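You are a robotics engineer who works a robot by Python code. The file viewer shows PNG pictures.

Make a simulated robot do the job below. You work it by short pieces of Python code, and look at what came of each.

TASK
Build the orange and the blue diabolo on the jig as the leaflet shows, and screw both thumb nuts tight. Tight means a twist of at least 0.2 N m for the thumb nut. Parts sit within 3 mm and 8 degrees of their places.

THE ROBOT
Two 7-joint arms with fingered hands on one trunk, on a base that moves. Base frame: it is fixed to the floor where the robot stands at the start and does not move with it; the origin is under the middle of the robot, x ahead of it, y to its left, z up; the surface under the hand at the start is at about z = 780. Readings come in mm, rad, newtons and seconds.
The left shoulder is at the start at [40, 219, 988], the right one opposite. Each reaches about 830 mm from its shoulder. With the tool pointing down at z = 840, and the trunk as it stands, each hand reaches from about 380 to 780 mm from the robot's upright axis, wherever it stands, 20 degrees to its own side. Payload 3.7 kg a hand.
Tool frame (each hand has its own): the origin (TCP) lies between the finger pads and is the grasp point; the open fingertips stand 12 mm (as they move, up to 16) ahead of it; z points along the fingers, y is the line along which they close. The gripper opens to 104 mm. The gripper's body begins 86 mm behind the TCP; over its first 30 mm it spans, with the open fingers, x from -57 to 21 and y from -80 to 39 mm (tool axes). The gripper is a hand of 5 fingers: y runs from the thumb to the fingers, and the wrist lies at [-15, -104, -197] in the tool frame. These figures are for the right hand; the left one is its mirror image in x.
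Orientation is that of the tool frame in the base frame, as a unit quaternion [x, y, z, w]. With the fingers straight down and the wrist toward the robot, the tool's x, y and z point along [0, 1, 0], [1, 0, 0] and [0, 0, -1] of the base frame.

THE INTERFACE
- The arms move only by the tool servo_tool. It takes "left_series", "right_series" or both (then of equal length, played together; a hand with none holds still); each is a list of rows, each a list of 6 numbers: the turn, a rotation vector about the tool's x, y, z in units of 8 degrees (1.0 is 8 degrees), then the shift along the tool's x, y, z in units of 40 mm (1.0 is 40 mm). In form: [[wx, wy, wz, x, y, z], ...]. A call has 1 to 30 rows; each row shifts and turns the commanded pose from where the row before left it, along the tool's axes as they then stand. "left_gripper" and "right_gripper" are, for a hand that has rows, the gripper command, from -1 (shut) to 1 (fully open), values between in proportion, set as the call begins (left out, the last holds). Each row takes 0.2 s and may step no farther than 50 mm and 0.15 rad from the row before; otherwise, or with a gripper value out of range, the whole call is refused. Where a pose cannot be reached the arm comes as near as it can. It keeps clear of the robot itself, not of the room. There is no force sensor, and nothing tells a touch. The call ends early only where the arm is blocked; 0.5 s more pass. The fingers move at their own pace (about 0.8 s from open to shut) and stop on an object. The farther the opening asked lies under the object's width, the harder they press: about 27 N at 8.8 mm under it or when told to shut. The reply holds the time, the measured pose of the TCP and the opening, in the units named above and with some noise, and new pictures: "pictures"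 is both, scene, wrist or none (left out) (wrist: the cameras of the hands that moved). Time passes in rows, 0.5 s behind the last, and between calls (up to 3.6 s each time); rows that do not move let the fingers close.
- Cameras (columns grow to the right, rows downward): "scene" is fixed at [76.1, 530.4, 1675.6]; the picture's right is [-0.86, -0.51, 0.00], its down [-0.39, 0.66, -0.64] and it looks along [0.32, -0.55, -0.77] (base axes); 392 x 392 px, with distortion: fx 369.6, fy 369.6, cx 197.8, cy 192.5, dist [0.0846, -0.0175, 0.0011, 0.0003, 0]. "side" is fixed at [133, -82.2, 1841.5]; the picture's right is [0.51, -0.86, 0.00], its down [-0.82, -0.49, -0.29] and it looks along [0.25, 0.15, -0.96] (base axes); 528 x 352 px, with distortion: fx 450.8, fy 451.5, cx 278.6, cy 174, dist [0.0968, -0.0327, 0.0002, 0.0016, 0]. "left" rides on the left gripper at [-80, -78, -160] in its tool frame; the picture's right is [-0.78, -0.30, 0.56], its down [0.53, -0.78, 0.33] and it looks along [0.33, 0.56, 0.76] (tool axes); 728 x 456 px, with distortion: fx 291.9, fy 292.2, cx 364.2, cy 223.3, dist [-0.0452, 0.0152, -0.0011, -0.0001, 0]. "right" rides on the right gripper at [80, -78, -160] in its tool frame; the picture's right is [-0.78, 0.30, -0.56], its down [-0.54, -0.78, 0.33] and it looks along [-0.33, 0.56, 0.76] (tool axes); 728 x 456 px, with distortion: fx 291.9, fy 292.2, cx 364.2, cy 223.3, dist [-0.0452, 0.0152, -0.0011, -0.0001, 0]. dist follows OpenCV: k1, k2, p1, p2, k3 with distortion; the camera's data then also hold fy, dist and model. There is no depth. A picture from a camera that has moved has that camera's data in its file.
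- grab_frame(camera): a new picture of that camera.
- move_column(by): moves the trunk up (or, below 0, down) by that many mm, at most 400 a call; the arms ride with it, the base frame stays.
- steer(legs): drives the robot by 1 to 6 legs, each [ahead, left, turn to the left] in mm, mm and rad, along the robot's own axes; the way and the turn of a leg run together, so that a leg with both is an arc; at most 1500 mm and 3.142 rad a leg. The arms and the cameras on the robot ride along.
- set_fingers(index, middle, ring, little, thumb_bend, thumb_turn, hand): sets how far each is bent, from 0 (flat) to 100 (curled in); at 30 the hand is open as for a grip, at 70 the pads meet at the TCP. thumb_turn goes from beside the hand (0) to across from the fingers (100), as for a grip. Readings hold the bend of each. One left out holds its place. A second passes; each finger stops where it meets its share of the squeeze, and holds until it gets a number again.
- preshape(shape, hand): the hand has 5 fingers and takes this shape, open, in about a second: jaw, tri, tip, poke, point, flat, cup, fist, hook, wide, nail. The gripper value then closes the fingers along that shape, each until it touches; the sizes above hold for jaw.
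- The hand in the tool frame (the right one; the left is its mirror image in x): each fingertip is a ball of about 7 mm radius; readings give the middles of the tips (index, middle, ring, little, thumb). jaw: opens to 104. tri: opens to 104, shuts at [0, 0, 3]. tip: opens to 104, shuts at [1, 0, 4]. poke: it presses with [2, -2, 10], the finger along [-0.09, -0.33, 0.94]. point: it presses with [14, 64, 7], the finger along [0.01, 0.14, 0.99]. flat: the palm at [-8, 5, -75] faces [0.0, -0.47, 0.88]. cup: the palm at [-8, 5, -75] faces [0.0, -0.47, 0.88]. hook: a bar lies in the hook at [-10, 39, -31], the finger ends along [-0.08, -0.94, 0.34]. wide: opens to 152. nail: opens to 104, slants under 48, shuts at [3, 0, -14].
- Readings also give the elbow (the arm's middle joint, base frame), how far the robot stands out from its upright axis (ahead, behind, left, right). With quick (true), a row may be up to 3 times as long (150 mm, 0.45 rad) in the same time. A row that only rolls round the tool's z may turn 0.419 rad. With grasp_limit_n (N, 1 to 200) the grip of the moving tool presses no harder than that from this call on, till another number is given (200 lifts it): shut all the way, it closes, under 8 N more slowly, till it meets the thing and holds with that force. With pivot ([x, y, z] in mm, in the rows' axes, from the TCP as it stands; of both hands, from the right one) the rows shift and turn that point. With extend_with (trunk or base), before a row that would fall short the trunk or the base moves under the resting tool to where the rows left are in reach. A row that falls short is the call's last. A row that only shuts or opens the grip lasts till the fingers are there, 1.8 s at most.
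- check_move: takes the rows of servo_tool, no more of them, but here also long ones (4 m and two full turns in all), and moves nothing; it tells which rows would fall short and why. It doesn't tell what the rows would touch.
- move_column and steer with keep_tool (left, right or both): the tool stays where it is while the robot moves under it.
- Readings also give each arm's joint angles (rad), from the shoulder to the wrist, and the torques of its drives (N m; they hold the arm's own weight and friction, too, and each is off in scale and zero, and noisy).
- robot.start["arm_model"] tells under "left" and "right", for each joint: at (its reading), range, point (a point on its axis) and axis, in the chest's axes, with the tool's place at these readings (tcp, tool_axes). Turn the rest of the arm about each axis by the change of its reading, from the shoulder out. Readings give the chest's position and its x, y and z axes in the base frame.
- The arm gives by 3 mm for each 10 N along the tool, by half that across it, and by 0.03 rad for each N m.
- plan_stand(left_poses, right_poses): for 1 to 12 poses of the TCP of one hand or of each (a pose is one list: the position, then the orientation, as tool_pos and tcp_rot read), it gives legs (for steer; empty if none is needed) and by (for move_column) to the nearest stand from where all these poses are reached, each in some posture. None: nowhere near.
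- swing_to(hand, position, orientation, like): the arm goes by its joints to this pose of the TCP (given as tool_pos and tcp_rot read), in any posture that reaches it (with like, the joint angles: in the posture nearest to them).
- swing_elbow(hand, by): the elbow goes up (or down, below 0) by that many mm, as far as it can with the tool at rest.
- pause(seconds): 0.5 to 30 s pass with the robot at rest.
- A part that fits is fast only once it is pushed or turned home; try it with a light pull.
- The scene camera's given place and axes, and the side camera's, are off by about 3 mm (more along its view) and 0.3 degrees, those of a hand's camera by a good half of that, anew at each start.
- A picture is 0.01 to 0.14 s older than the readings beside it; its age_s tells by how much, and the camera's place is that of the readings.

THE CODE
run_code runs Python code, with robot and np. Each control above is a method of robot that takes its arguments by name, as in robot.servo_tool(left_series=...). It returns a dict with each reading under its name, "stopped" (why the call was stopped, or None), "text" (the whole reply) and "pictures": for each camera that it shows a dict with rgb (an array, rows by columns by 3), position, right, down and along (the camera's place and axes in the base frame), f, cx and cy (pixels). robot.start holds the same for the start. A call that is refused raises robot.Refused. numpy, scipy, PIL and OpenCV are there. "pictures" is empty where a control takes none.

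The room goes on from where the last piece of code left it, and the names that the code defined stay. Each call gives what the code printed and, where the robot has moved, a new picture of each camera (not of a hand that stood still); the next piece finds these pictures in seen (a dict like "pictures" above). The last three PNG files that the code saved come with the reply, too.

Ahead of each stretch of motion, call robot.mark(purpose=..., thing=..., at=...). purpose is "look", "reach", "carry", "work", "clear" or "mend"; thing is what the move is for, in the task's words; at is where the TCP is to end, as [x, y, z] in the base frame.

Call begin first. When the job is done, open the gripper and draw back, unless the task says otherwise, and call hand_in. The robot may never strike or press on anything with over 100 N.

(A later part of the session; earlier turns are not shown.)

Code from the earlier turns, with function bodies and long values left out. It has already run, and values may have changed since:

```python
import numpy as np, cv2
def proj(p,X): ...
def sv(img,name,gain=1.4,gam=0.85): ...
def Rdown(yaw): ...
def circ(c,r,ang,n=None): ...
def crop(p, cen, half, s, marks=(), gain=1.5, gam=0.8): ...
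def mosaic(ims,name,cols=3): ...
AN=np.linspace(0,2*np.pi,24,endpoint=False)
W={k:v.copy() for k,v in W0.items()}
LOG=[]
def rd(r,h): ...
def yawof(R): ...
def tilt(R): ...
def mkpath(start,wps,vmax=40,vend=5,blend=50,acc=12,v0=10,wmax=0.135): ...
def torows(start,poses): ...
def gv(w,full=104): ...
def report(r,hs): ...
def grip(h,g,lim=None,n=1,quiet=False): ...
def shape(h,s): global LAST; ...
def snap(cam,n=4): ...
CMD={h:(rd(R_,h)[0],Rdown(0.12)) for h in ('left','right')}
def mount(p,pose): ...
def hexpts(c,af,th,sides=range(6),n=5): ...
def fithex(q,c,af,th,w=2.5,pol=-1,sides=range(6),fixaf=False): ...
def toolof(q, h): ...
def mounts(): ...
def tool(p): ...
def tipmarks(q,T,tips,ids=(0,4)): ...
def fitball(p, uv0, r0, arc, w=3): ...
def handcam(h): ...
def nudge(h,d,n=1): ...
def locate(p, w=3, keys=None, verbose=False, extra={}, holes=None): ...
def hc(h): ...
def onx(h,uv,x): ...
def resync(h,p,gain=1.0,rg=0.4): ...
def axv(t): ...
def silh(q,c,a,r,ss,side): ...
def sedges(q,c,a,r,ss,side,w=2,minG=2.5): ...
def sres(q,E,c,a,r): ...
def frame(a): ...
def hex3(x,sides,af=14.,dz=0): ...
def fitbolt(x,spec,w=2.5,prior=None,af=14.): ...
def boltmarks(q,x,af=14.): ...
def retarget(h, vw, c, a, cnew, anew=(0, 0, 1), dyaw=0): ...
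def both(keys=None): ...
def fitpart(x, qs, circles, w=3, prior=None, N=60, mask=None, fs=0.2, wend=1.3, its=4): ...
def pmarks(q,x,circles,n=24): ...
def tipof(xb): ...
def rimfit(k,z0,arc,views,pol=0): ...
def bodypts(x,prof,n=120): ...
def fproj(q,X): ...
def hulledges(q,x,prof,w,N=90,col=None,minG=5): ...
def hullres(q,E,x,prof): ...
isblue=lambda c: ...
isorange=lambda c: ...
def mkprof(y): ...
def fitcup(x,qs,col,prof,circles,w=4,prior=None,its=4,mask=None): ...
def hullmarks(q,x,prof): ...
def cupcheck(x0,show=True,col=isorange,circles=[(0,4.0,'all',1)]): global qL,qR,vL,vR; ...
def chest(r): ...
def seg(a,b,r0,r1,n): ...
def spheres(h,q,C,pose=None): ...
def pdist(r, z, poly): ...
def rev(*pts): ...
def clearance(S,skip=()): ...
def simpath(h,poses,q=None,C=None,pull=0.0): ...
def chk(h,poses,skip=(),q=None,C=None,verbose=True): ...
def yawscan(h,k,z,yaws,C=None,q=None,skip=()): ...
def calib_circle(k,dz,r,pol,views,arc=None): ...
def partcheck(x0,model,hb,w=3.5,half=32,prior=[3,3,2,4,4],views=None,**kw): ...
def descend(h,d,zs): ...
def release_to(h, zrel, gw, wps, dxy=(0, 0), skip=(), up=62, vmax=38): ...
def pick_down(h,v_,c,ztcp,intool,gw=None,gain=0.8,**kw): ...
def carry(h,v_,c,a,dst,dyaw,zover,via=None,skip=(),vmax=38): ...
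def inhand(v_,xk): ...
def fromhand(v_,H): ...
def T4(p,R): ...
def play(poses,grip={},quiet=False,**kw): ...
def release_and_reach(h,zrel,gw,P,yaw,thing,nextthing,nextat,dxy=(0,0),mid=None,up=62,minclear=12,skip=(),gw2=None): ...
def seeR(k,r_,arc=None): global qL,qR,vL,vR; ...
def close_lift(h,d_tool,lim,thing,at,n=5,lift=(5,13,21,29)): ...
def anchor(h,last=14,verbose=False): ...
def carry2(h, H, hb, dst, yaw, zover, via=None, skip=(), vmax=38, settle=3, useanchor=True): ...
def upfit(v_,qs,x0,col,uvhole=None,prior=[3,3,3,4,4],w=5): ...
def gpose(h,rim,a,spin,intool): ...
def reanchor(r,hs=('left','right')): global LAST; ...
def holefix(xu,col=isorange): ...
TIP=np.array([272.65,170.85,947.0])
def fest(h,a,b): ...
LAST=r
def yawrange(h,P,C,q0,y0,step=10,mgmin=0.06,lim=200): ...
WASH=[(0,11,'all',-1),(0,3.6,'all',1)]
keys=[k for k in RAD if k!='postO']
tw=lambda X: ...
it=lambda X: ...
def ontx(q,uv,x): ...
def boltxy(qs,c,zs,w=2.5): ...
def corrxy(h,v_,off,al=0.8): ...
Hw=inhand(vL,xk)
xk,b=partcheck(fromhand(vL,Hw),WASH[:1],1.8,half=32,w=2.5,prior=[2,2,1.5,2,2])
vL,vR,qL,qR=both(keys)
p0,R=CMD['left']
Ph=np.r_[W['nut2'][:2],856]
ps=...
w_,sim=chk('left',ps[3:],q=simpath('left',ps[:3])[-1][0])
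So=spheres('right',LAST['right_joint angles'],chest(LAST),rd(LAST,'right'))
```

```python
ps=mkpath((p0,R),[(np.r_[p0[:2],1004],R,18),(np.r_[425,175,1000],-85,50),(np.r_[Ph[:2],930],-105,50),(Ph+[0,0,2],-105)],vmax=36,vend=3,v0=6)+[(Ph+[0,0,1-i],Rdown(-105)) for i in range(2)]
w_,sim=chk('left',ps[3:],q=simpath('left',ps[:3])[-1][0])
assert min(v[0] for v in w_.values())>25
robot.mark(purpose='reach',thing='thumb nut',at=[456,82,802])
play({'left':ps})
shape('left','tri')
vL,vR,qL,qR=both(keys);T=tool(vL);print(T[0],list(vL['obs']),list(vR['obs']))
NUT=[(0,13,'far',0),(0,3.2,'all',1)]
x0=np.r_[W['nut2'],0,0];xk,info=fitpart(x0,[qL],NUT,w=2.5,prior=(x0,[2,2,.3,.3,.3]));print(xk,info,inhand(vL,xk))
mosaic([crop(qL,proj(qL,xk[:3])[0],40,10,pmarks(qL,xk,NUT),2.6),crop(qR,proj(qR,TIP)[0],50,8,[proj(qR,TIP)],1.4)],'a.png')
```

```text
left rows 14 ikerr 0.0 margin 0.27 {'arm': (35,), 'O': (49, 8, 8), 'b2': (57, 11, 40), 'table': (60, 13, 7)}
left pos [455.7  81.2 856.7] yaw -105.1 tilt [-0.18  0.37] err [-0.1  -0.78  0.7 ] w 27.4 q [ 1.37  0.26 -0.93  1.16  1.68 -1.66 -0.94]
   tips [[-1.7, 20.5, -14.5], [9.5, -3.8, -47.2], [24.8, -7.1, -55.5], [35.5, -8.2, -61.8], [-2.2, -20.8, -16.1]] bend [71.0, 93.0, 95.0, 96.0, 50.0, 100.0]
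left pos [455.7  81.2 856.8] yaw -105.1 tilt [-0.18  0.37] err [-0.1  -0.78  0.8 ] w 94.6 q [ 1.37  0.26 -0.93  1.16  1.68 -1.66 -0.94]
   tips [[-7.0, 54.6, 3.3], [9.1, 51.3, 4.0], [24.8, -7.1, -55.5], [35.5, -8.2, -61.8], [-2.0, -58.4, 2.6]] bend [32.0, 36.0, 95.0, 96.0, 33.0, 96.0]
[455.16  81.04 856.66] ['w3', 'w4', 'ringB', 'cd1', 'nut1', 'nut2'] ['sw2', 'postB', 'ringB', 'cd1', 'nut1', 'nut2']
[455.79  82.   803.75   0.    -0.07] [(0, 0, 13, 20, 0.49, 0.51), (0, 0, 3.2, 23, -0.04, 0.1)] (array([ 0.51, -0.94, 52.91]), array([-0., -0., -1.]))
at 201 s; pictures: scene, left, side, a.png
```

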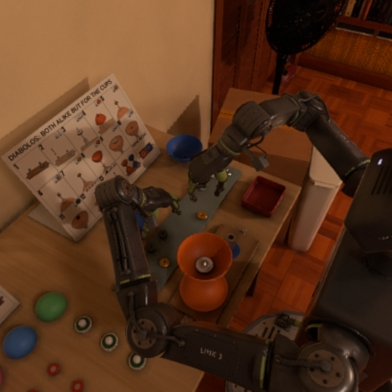

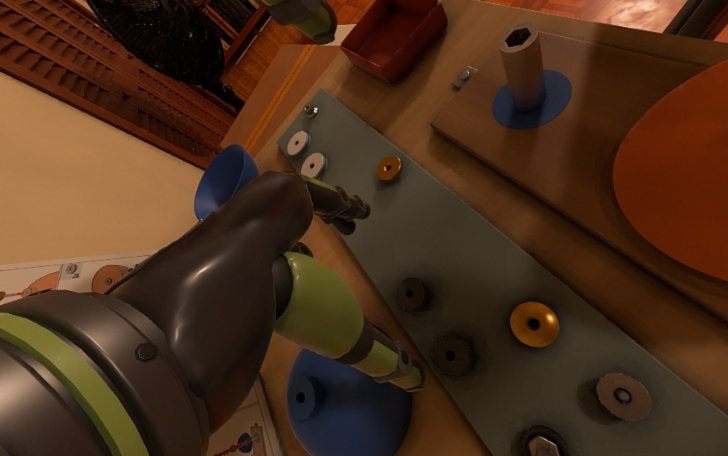

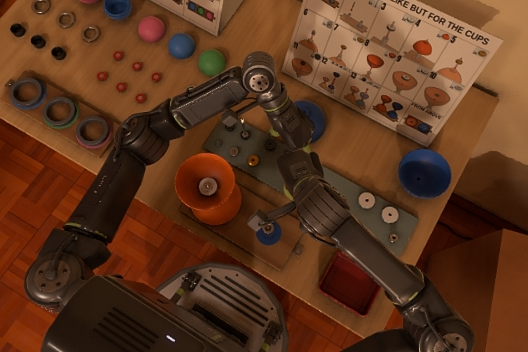

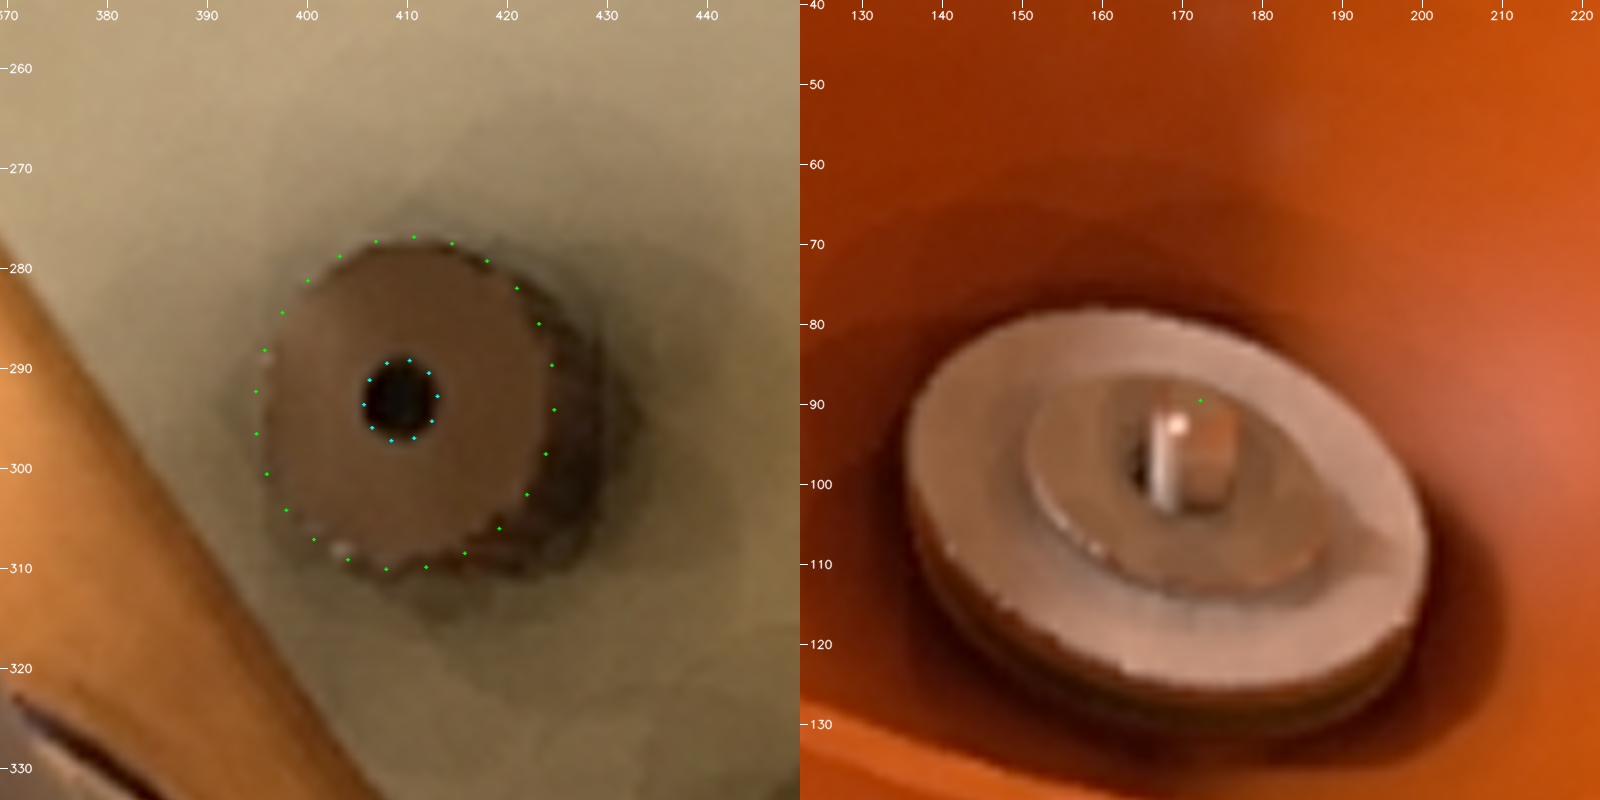

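```python
resync('left',vL,0.8,0.3);R=Rdown(-105)
P=np.r_[xk[:2],802.3]-R@np.array([0.6,1.0,0])
ps=mkpath(CMD['left'],[(P+[0,0,20],R,8),(P,R)],vmax=10,vend=2.5,v0=3)
play({'left':ps},{'left':gv(37)},grasp_limit_n=10);print(len(ps))
vL,vR,qL,qR=both(keys);T=tool(vL);print(T[0],list(vL['obs']),list(vR['obs']),LAST['left_elbow'])
NUT=[(0,12.5,'far',0),(0,3.2,'all',1)]
x0=np.r_[W['nut2'],0,0];xk,info=fitpart(x0,[qL],NUT,w=2.5,prior=(x0,[2,2,.3,.3,.3]));print(xk,info,inhand(vL,xk))
tp=np.array(LAST['left_fingertips'])[[0,1,4]]@T[1].T+T[0];print(tp)
mosaic([crop(qL,proj(qL,xk[:3])[0],57,7,pmarks(qL,xk,NUT)+[proj(qL,tp)],2.6),crop(qR,proj(qR,xk[:3])[0],33,12,pmarks(qR,xk,NUT)+[proj(qR,tp)],2.2)],'a.png')
```

```text
left pos [456.   84.2 801.4] yaw -105.1 tilt [-0.07  0.36] err [ 0.53  1.08 -0.9 ] w 34.7 q [ 1.27  0.28 -0.95  1.18  1.64 -1.59 -1.  ]
   tips [[-7.9, 23.7, 3.6], [8.8, 24.0, 3.2], [24.8, -7.1, -55.5], [35.5, -8.2, -61.8], [0.2, -22.6, 3.0]] bend [57.0, 57.0, 96.0, 96.0, 58.0, 100.0]
7
[455.58  84.57 801.57] ['w3', 'w4', 'sw2', 'sp2', 'ringB', 'cd1', 'nut1', 'nut2'] ['w3', 'sw2', 'postB', 'ringB', 'cd1', 'nut1', 'nut2'] [276.6, 349.7, 907.6]
[455.53  81.97 803.76  -0.01  -0.05] [(0, 0, 12.5, 19, 0.1, 0.51), (0, 0, 3.2, 23, 0.01, 0.09)] (array([ 0.62,  2.52, -2.2 ]), array([-0., -0., -1.]))
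[[441.76  63.78 797.89]
 [457.8   59.12 798.27]
 [461.69 106.34 798.65]]
at 202 s; pictures: scene, left, side, a.png
```

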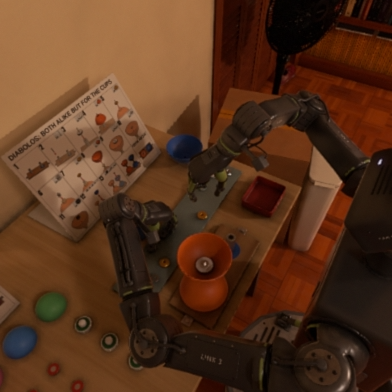

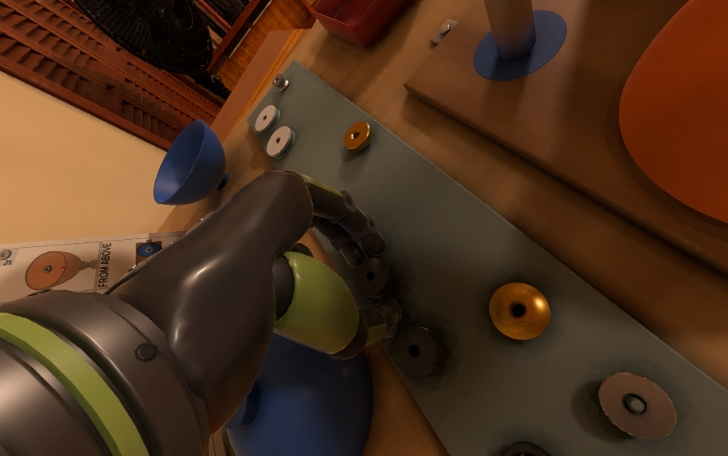

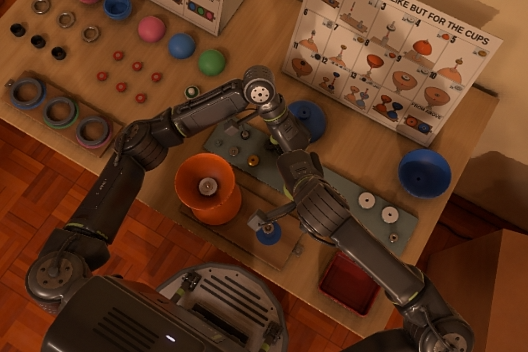

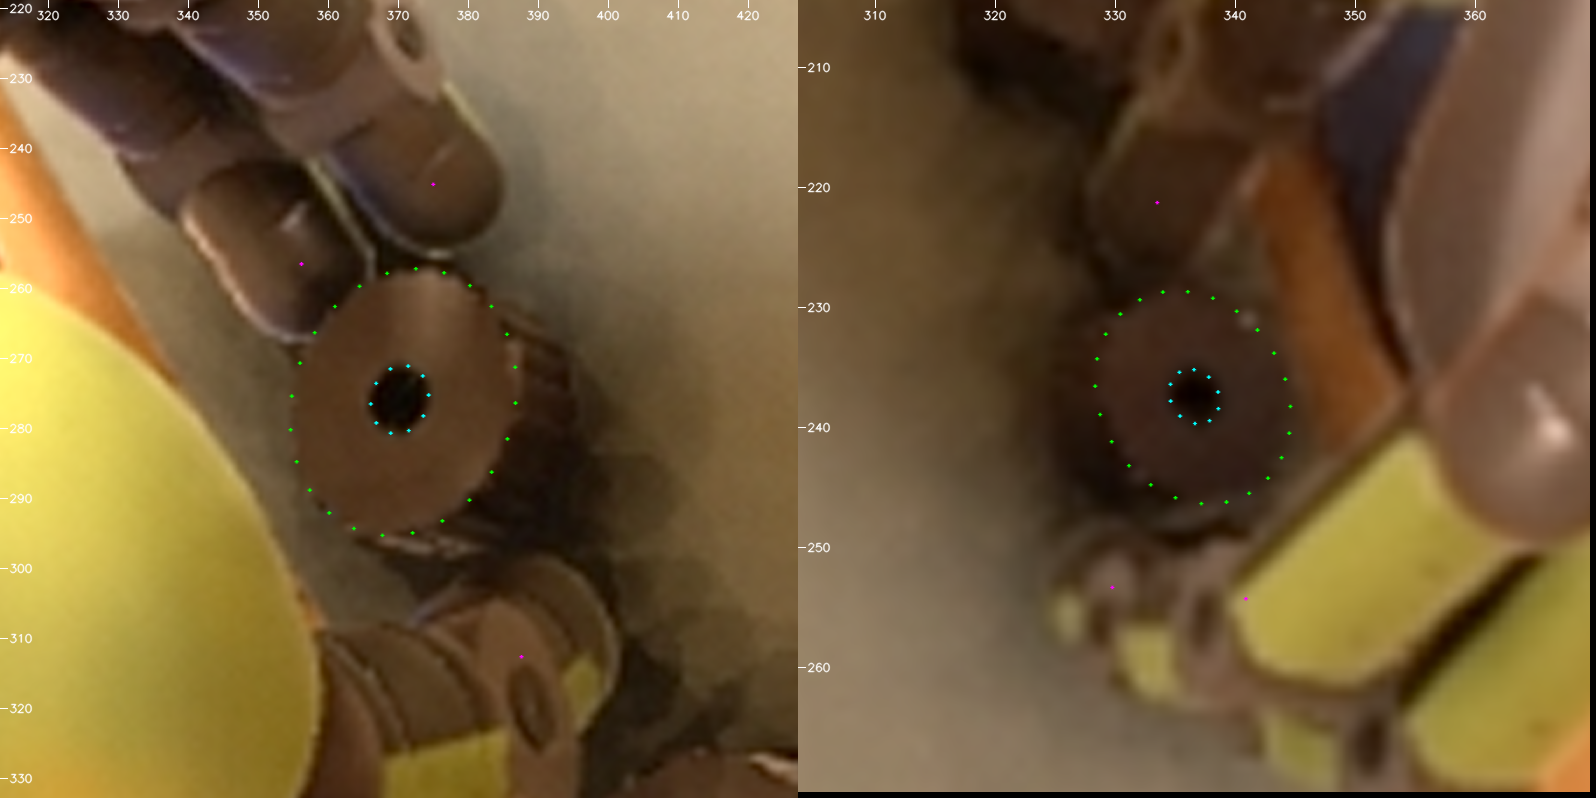

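```python
Hn=inhand(vL,xk);HOLES=['nut1']
vg=close_lift('left',[0,0.3,0],8,'thumb nut',[273,171,958],n=3,lift=(3,10,20,30))
vL,vR,qL,qR=both(keys);T=tool(vL)
x0=fromhand(vL,Hn);xk,info=fitpart(x0,[qL,qR],NUT,w=3,prior=(x0,[2,2,2,4,4]));print(xk,info,inhand(vL,xk))
tp=np.array(LAST['left_fingertips'])[[0,1,4]]@T[1].T+T[0];print(tp)
mosaic([crop(qL,proj(qL,xk[:3])[0]+[15,0],57,7,pmarks(qL,xk,NUT)+[proj(qL,tp)],2.6),crop(qR,proj(qR,xk[:3])[0],33,12,pmarks(qR,xk,NUT)+[proj(qR,tp)],2.2),crop(qL,proj(qL,W['nut1'])[0],40,10,[],3.0)],'a.png',cols=2)
```

```text
left pos [455.9  84.2 801.5] yaw -105.1 tilt [-0.18  0.37] err [ 0.51  1.37 -0.8 ] w 19.6 q [ 1.27  0.28 -0.95  1.18  1.64 -1.59 -1.  ]
   tips [[-8.6, 16.5, 4.1], [9.2, 16.9, 4.4], [24.7, -6.8, -60.0], [36.1, -6.6, -66.1], [-0.5, -16.4, 2.3]] bend [62.0, 62.0, 98.0, 99.0, 63.0, 100.0]
left pos [455.8  83.8 831.9] yaw -105.1 tilt [-0.2   0.26] err [ 0.41  0.97 -0.4 ] w 18.7 q [ 1.32  0.27 -0.93  1.17  1.66 -1.64 -0.97]
   tips [[-8.7, 17.1, 3.1], [7.9, 17.0, 4.2], [25.1, -4.8, -65.9], [37.7, -5.6, -70.0], [-0.5, -16.4, 2.3]] bend [62.0, 62.0, 100.0, 100.0, 63.0, 100.0]
[455.67  82.31 835.06   1.12  -3.49] [(0, 0, 12.5, 21, 0.1, 0.12), (0, 0, 3.2, 23, -0.1, 0.13), (1, 0, 12.5, 21, -0.3, 0.4), (1, 0, 3.2, 23, 0.0, 0.11)] (array([ 0.28,  1.73, -2.83]), array([ 0.03,  0.05, -1.  ]))
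[[442.98  69.84 829.11]
 [459.02  65.6  827.97]
 [459.65 100.02 829.99]]
at 205 s; pictures: scene, left, side, a.png
```

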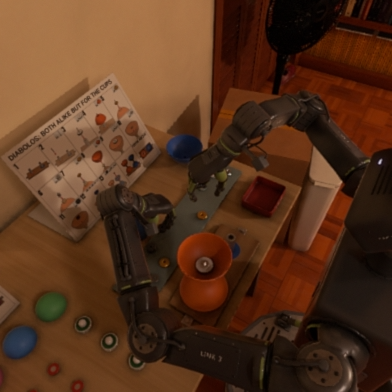

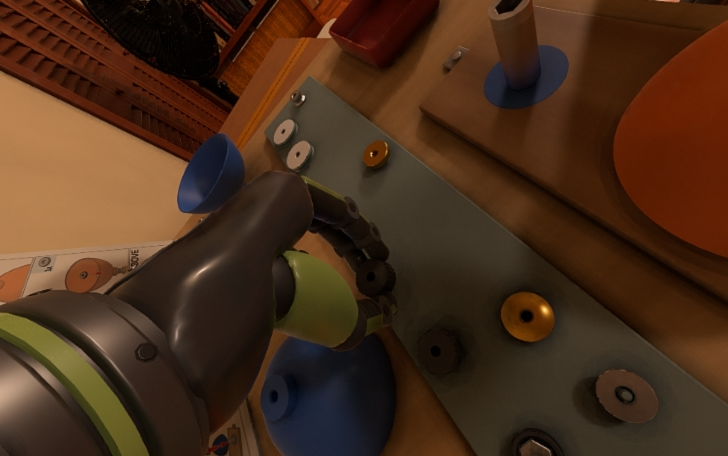

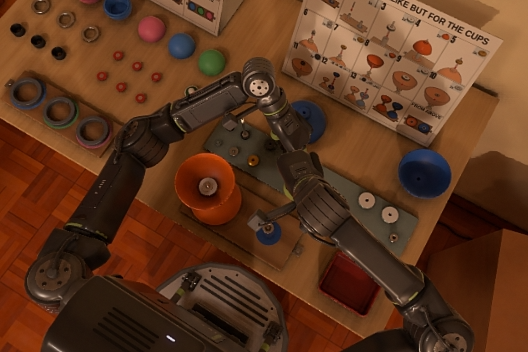

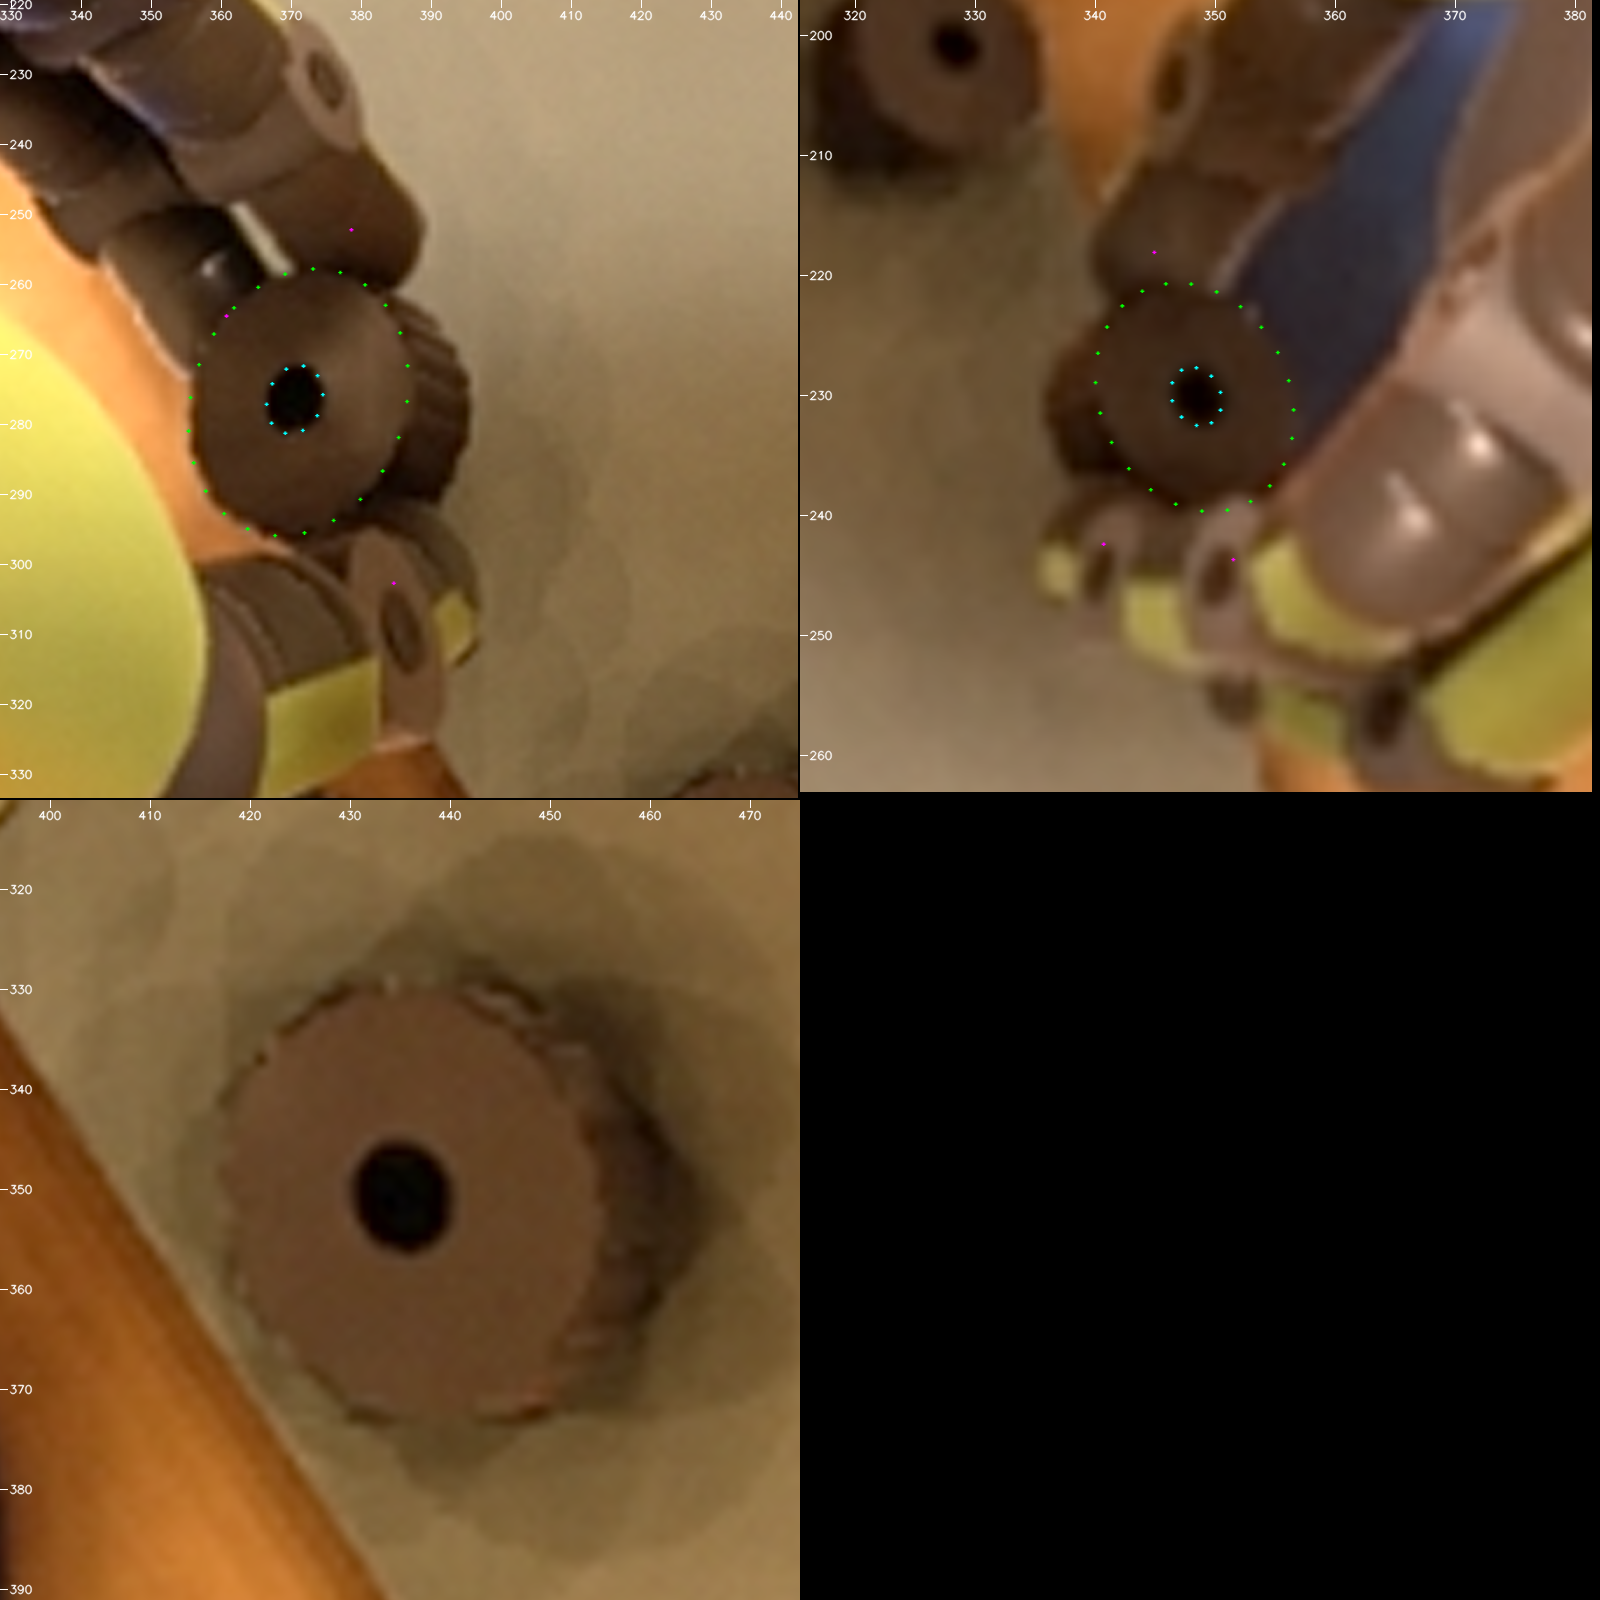

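```python
Hn=(inhand(vL,xk)[0],np.array([0,0,-1.]))
p0=CMD['left'][0]
ps,w_=carry2('left',Hn,16,TIP+[0,0,4.5],-10,1022,via=[(np.r_[p0[:2]+[0,10],950],-100,60),(np.r_[420,175,1022],-75,50)],vmax=38)
for p,R_ in ps: print(p.round(),round(yawof(R_)),end=' | ')
w_,sim=chk('left',ps);print(sim[-1][0],sim[-1][3][6])
rows=torows(CMD['left'],ps)
r=robot.check_move(left_series=rows);print(r['text'])
pe=ps[-1][0]
for ys in([0,10,20,30,40,50,60],[-30,-50,-70,-90,-110,-130,-140,-150,-160,-170]):
    rows=torows(CMD['left'],ps[2::2]+[ps[-1]]+[(pe,Rdown(y)) for y in ys]);r=robot.check_move(left_series=rows);print(len(rows)-len(ys),ys,r['text'])
```

```text
left rows 22 ikerr 0.0 margin 0.10 {'O': (16, 21, 43), 'arm': (38,), 'table': (45, 0, 7), 'b2': (53, 0, 40)}
[456.  85. 847.] -104 | [456.  87. 874.] -103 | [455.  91. 910.] -101 | [451. 102. 946.] -97 | [442. 123. 975.] -91 | [432. 147. 998.] -83 | [ 419.  165. 1014.] -76 | [ 404.  174. 1021.] -68 | [ 387.  174. 1022.] -61 | [ 369.  174. 1022.] -53 | [ 352.  173. 1022.] -45 | [ 335.  173. 1022.] -38 | [ 317.  172. 1022.] -30 | [ 300.  172. 1022.] -23 | [ 284.  171. 1022.] -16 | [ 272.  171. 1008.] -11 | [271. 171. 987.] -10 | [271. 171. 974.] -10 | [271. 171. 968.] -10 | [271. 171. 967.] -10 | [271. 171. 966.] -10 | [271. 171. 965.] -10 | left rows 22 ikerr 0.0 margin 0.10 {'O': (16, 21, 43), 'arm': (38,), 'table': (45, 0, 7), 'b2': (53, 0, 40)}
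[ 1.84  0.73 -1.08  2.36  1.54 -1.82  1.43] [ 215.26  478.06 1067.63   55.  ]
every row is in reach
left fingertips at the last pose, as now bent (base frame): [[286.0, 158.0, 960.0], [289.0, 175.0, 960.0], [270.0, 196.0, 1030.0], [271.0, 208.0, 1034.0], [254.0, 173.0, 961.0]]
11 [0, 10, 20, 30, 40, 50, 60] every row is in reach
left fingertips at the last pose, as now bent (base frame): [[287.0, 181.0, 960.0], [272.0, 189.0, 960.0], [246.0, 179.0, 1030.0], [235.0, 184.0, 1034.0], [262.0, 156.0, 961.0]]
11 [-30, -50, -70, -90, -110, -130, -140, -150, -160, -170] every row is in reach
left fingertips at the last pose, as now bent (base frame): [[252.0, 176.0, 960.0], [255.0, 160.0, 960.0], [280.0, 147.0, 1030.0], [283.0, 135.0, 1034.0], [287.0, 173.0, 961.0]]
at 205 s; pictures: scene, side
```

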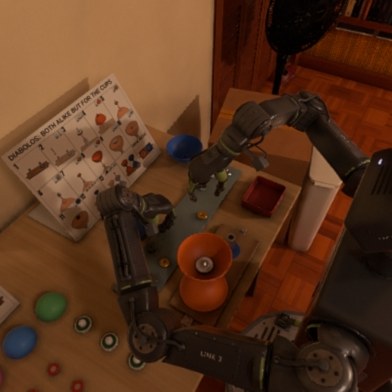

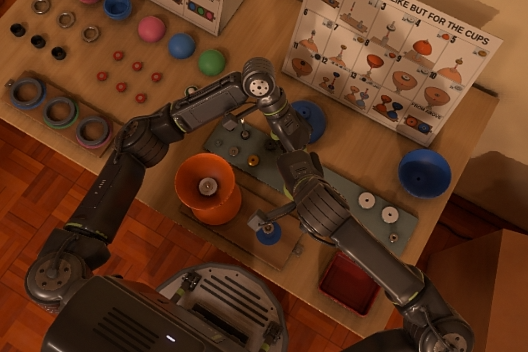

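```python
ps,w_=carry2('left',Hn,16,TIP+[0,0,4.5],-15,1022,via=[(np.r_[p0[:2]+[0,10],950],-100,60),(np.r_[420,175,1022],-75,50)],vmax=38,useanchor=False)
play({'left':ps})
vL,vR,qL,qR=both(keys);print(list(vR['obs']),list(vL['obs']),tool(vL)[0],CMD['left'][0],LAST['left_elbow'])
NUT=[(0,12.5,'far',0),(0,3.2,'all',1),(-12,12.6,'near',0)]
xk,b=partcheck(fromhand(vL,Hn),NUT,16,half=45,w=3,prior=[2,2,1.5,3,3]);print(inhand(vL,xk))
sv(cv2.resize(np.asarray(vR['rgb'],np.float32)[:250,:400],None,fx=4,fy=4,interpolation=cv2.INTER_CUBIC),'b.png',2.0)
```

```text
left rows 21 ikerr 0.0 margin 0.13 {'O': (16, 20, 43), 'arm': (38,), 'table': (45, 0, 7), 'b2': (53, 0, 40)}
left pos [269.8 171.8 965.7] yaw -14.9 tilt [-0.29 -0.37] err [-1.11  0.77  1.03] w 18.9 q [ 1.89  0.78 -1.13  2.36  1.57 -1.72  1.33]
   tips [[-8.7, 17.1, 3.1], [7.9, 17.0, 4.2], [24.6, -3.9, -65.2], [37.7, -5.6, -70.0], [-1.1, -16.8, 2.8]] bend [63.0, 63.0, 100.0, 100.0, 63.0, 100.0]
['sw2', 'postB', 'ringB', 'cd1', 'nut1'] ['w3', 'postB', 'ringB', 'nut1'] [271.23 171.2  964.48] [270.91 171.03 964.67] [203.7, 494.9, 1071.4]
[272.44 170.92 967.36   2.1    2.69] [(0, 0, 12.5, 21, 0.34, 0.34), (0, 0, 3.2, 23, -0.1, 0.18), (0, -12, 12.6, 15, 0.97, 1.01), (1, 0, 12.5, 21, -0.07, 0.16), (1, 0, 3.2, 23, -0.16, 0.22), (1, -12, 12.6, 10, 0.33, 0.65)] 
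bottom [271.85 170.17 951.38] tip [272.65 170.85 947.  ] off [-0.8  -0.68  4.38]
(array([ 0.03,  1.22, -2.88]), array([ 0.05,  0.02, -1.  ]))
at 210 s; pictures: scene, left, side, a.png, b.png
```

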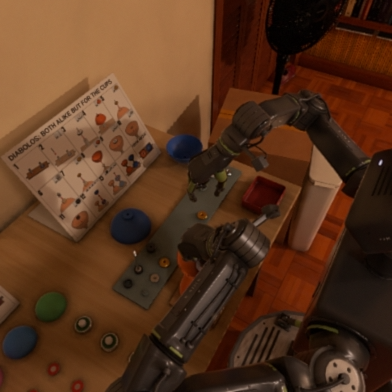

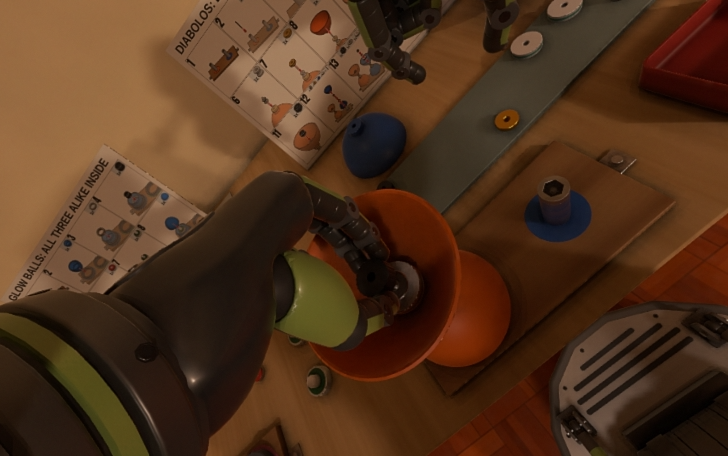

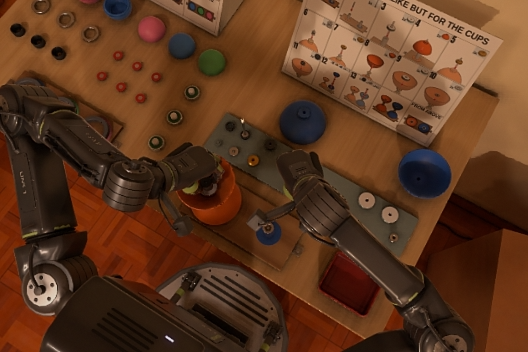

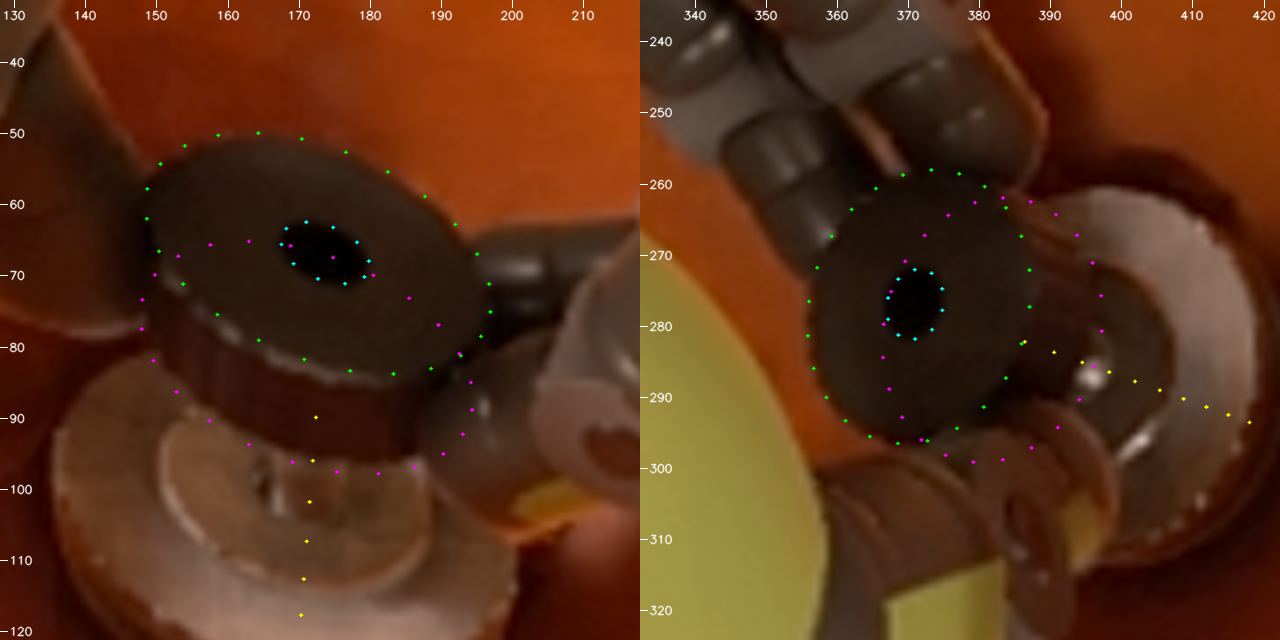

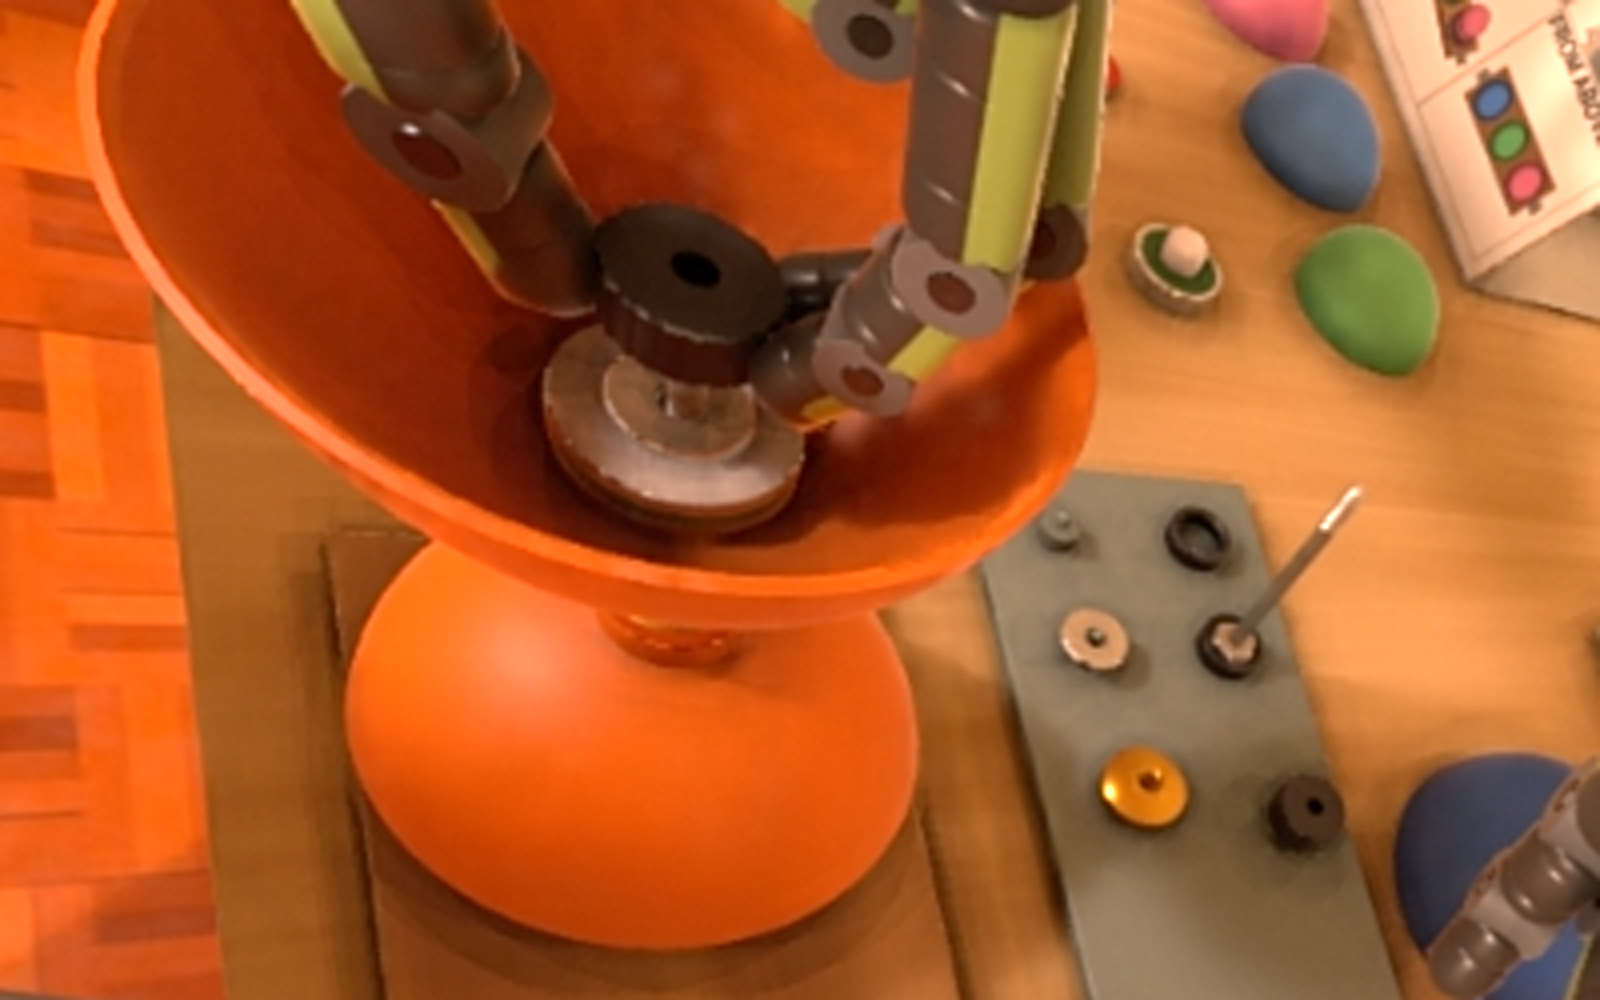

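```python
for hk in(9.5,10,10.5,11):
    NUT=[(0,12.4,'far',0),(0,3.25,'all',1),(-hk,12.6,(-55,40),0)]
    x1,info=fitpart(xk,[qR,qL],NUT,w=2,prior=(xk,[2,2,1.5,6,6]));print(hk,x1,x1[:3]-16*axv(x1[3:5])-TIP,info)
NUT=[(0,12.4,'far',0),(0,3.25,'all',1),(-10,12.6,(-55,40),0)]
x1,info=fitpart(xk,[qR,qL],NUT,w=2,prior=(xk,[2,2,1.5,6,6]))
mosaic([crop(q,proj(q,x1[:3]-[0,0,6])[0],36,12,pmarks(q,x1,NUT,36)+[proj(q,circ(TIP-[0,0,11],3,AN[::2]))],3.2) for q in (qR,qL)],'a.png')
print(boltxy([qR],TIP,np.arange(-11,-7,.5)))
```

```text
9.5 [272.4  170.85 967.3    1.27   2.14] [-0.6  -0.6   4.31] [(0, 0, 12.4, 22, 0.3, 0.3), (0, 0, 3.25, 23, -0.07, 0.12), (0, -9.5, 12.6, 8, -1.03, 1.03), (1, 0, 12.4, 19, -0.21, 0.21), (1, 0, 3.25, 23, -0.09, 0.27), (1, -9.5, 12.6, 8, -0.47, 0.47)]
10 [272.4  170.83 967.28   1.21   2.06] [-0.59 -0.6   4.29] [(0, 0, 12.4, 22, 0.21, 0.3), (0, 0, 3.25, 23, -0.07, 0.09), (0, -10, 12.6, 14, -0.7, 0.7), (1, 0, 12.4, 20, -0.22, 0.26), (1, 0, 3.25, 23, -0.11, 0.31), (1, -10, 12.6, 7, -0.09, 0.19)]
10.5 [272.46 170.9  967.23   1.12   2.18] [-0.5  -0.56  4.25] [(0, 0, 12.4, 22, 0.3, 0.35), (0, 0, 3.25, 23, -0.09, 0.11), (0, -10.5, 12.6, 14, -0.25, 0.25), (1, 0, 12.4, 21, -0.11, 0.22), (1, 0, 3.25, 23, -0.09, 0.32), (1, -10.5, 12.6, 7, 0.31, 0.31)]
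11 [272.48 170.93 967.38   1.83   3.05] [-0.68 -0.78  4.41] [(0, 0, 12.4, 21, 0.2, 0.31), (0, 0, 3.25, 23, -0.07, 0.21), (0, -11, 12.6, 14, 0.08, 0.15), (1, 0, 12.4, 21, -0.12, 0.22), (1, 0, 3.25, 23, -0.1, 0.18), (1, -11, 12.6, 8, 0.59, 0.6)]
(array([272.84, 172.66, 947.  ]), np.float64(3.000055248342193), [8, 7], np.float64(0.10014454991491004))
at 210 s; pictures: a.png
```

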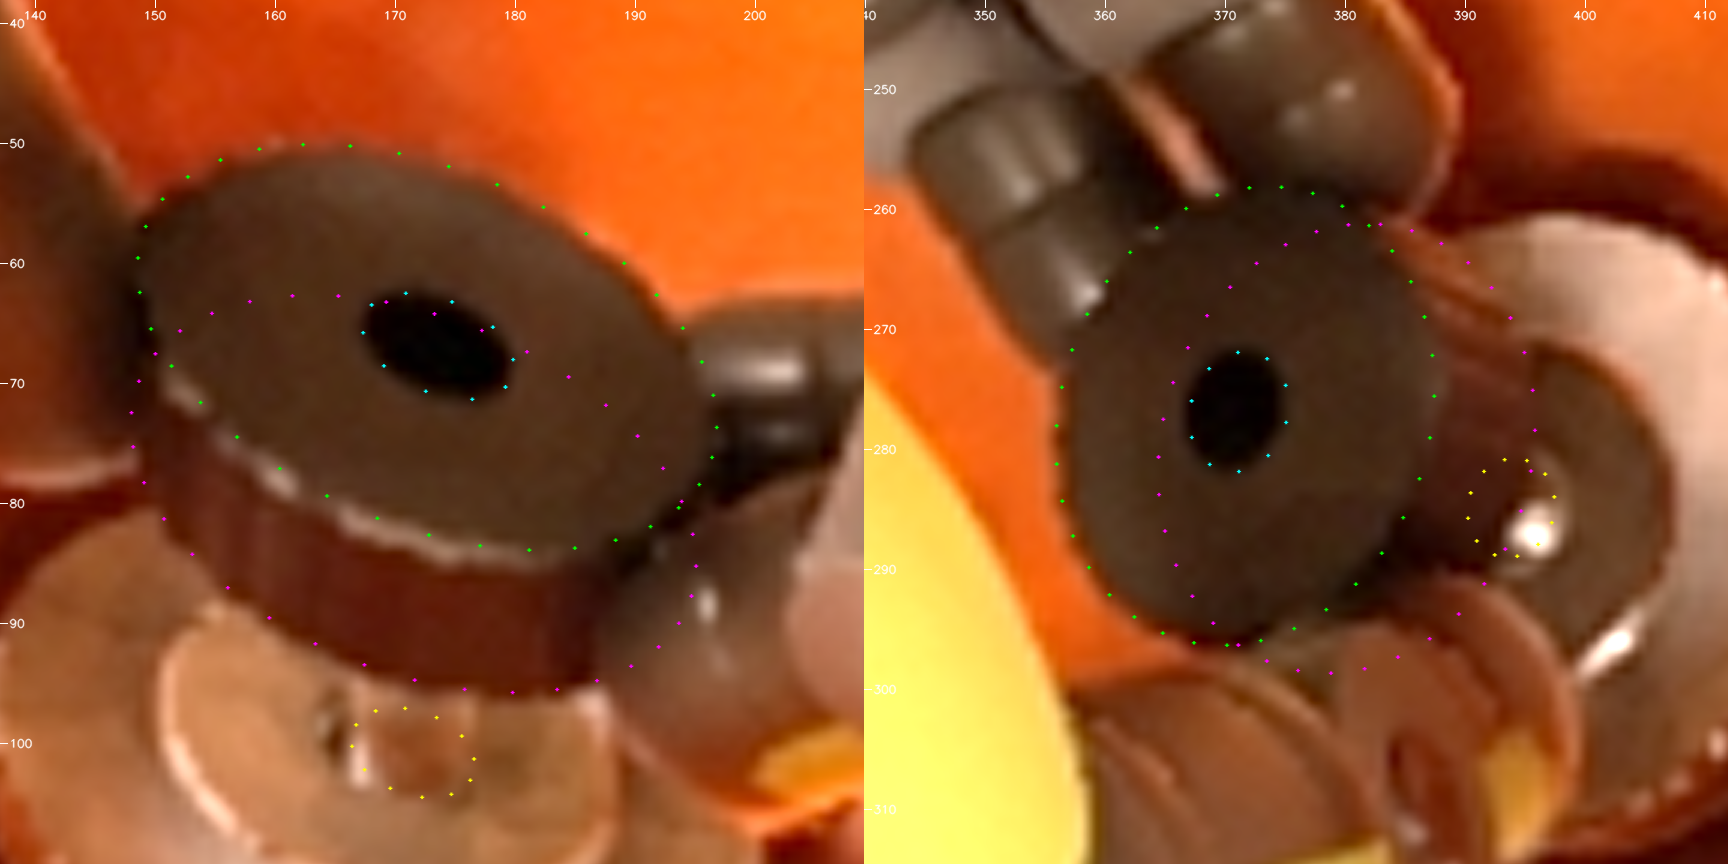

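```python
NUT=[(0,12.5,'far',0),(0,3.25,'all',1),(-10.5,12.6,(-55,40),0)]
Hn=inhand(vL,x1)
descend('left',[0.5,0.45],[1,3,4.5,6,7]);fest('left',LOG[-2],LOG[-1])
vL,vR,qL,qR=both(keys);print(tool(vL)[0],CMD['left'][0])
xk,b=partcheck(fromhand(vL,Hn),NUT,16,half=40,w=2.5,prior=[2,2,1.5,4,4]);print(inhand(vL,xk))
```

```text
left pos [271.  169.8 957. ] yaw -15.0 tilt [ 0.16 -0.02] err [-0.41 -1.68 -0.67] w 19.4 q [ 1.87  0.78 -1.14  2.38  1.55 -1.72  1.34]
   tips [[-8.7, 17.1, 3.1], [8.9, 15.9, 2.6], [24.6, -3.9, -65.2], [37.7, -5.6, -70.0], [-1.1, -16.8, 2.8]] bend [62.0, 63.0, 100.0, 100.0, 63.0, 100.0]
dtq [ 0.07 -0.2   0.11  0.07 -0.03 -0.03  0.04] F on tool [ 0.35  0.32 -0.25] Jz [ 0.29  0.03  0.28 -0.16 -0.1   0.04  0.01] res [ 0.01 -0.08  0.01  0.04 -0.07 -0.12  0.03]
[271.28 171.11 956.97] [271.41 171.48 957.67]
[273.46 171.2  958.72  -1.14  -1.21] [(0, 0, 12.5, 23, -0.18, 0.26), (0, 0, 3.25, 23, -0.04, 0.31), (0, -10.5, 12.6, 10, -0.56, 0.58), (1, 0, 12.5, 20, 0.09, 0.22), (1, 0, 3.25, 23, -0.08, 0.08), (1, -10.5, 12.6, 10, -0.39, 0.54)] 
bottom [273.78 171.54 942.73] tip [272.65 170.85 947.  ] off [ 1.13  0.69 -4.27]
(array([ 0.64,  2.1 , -1.74]), array([-0.02, -0.01, -1.  ]))
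at 211 s; pictures: scene, left, side, a.png
```

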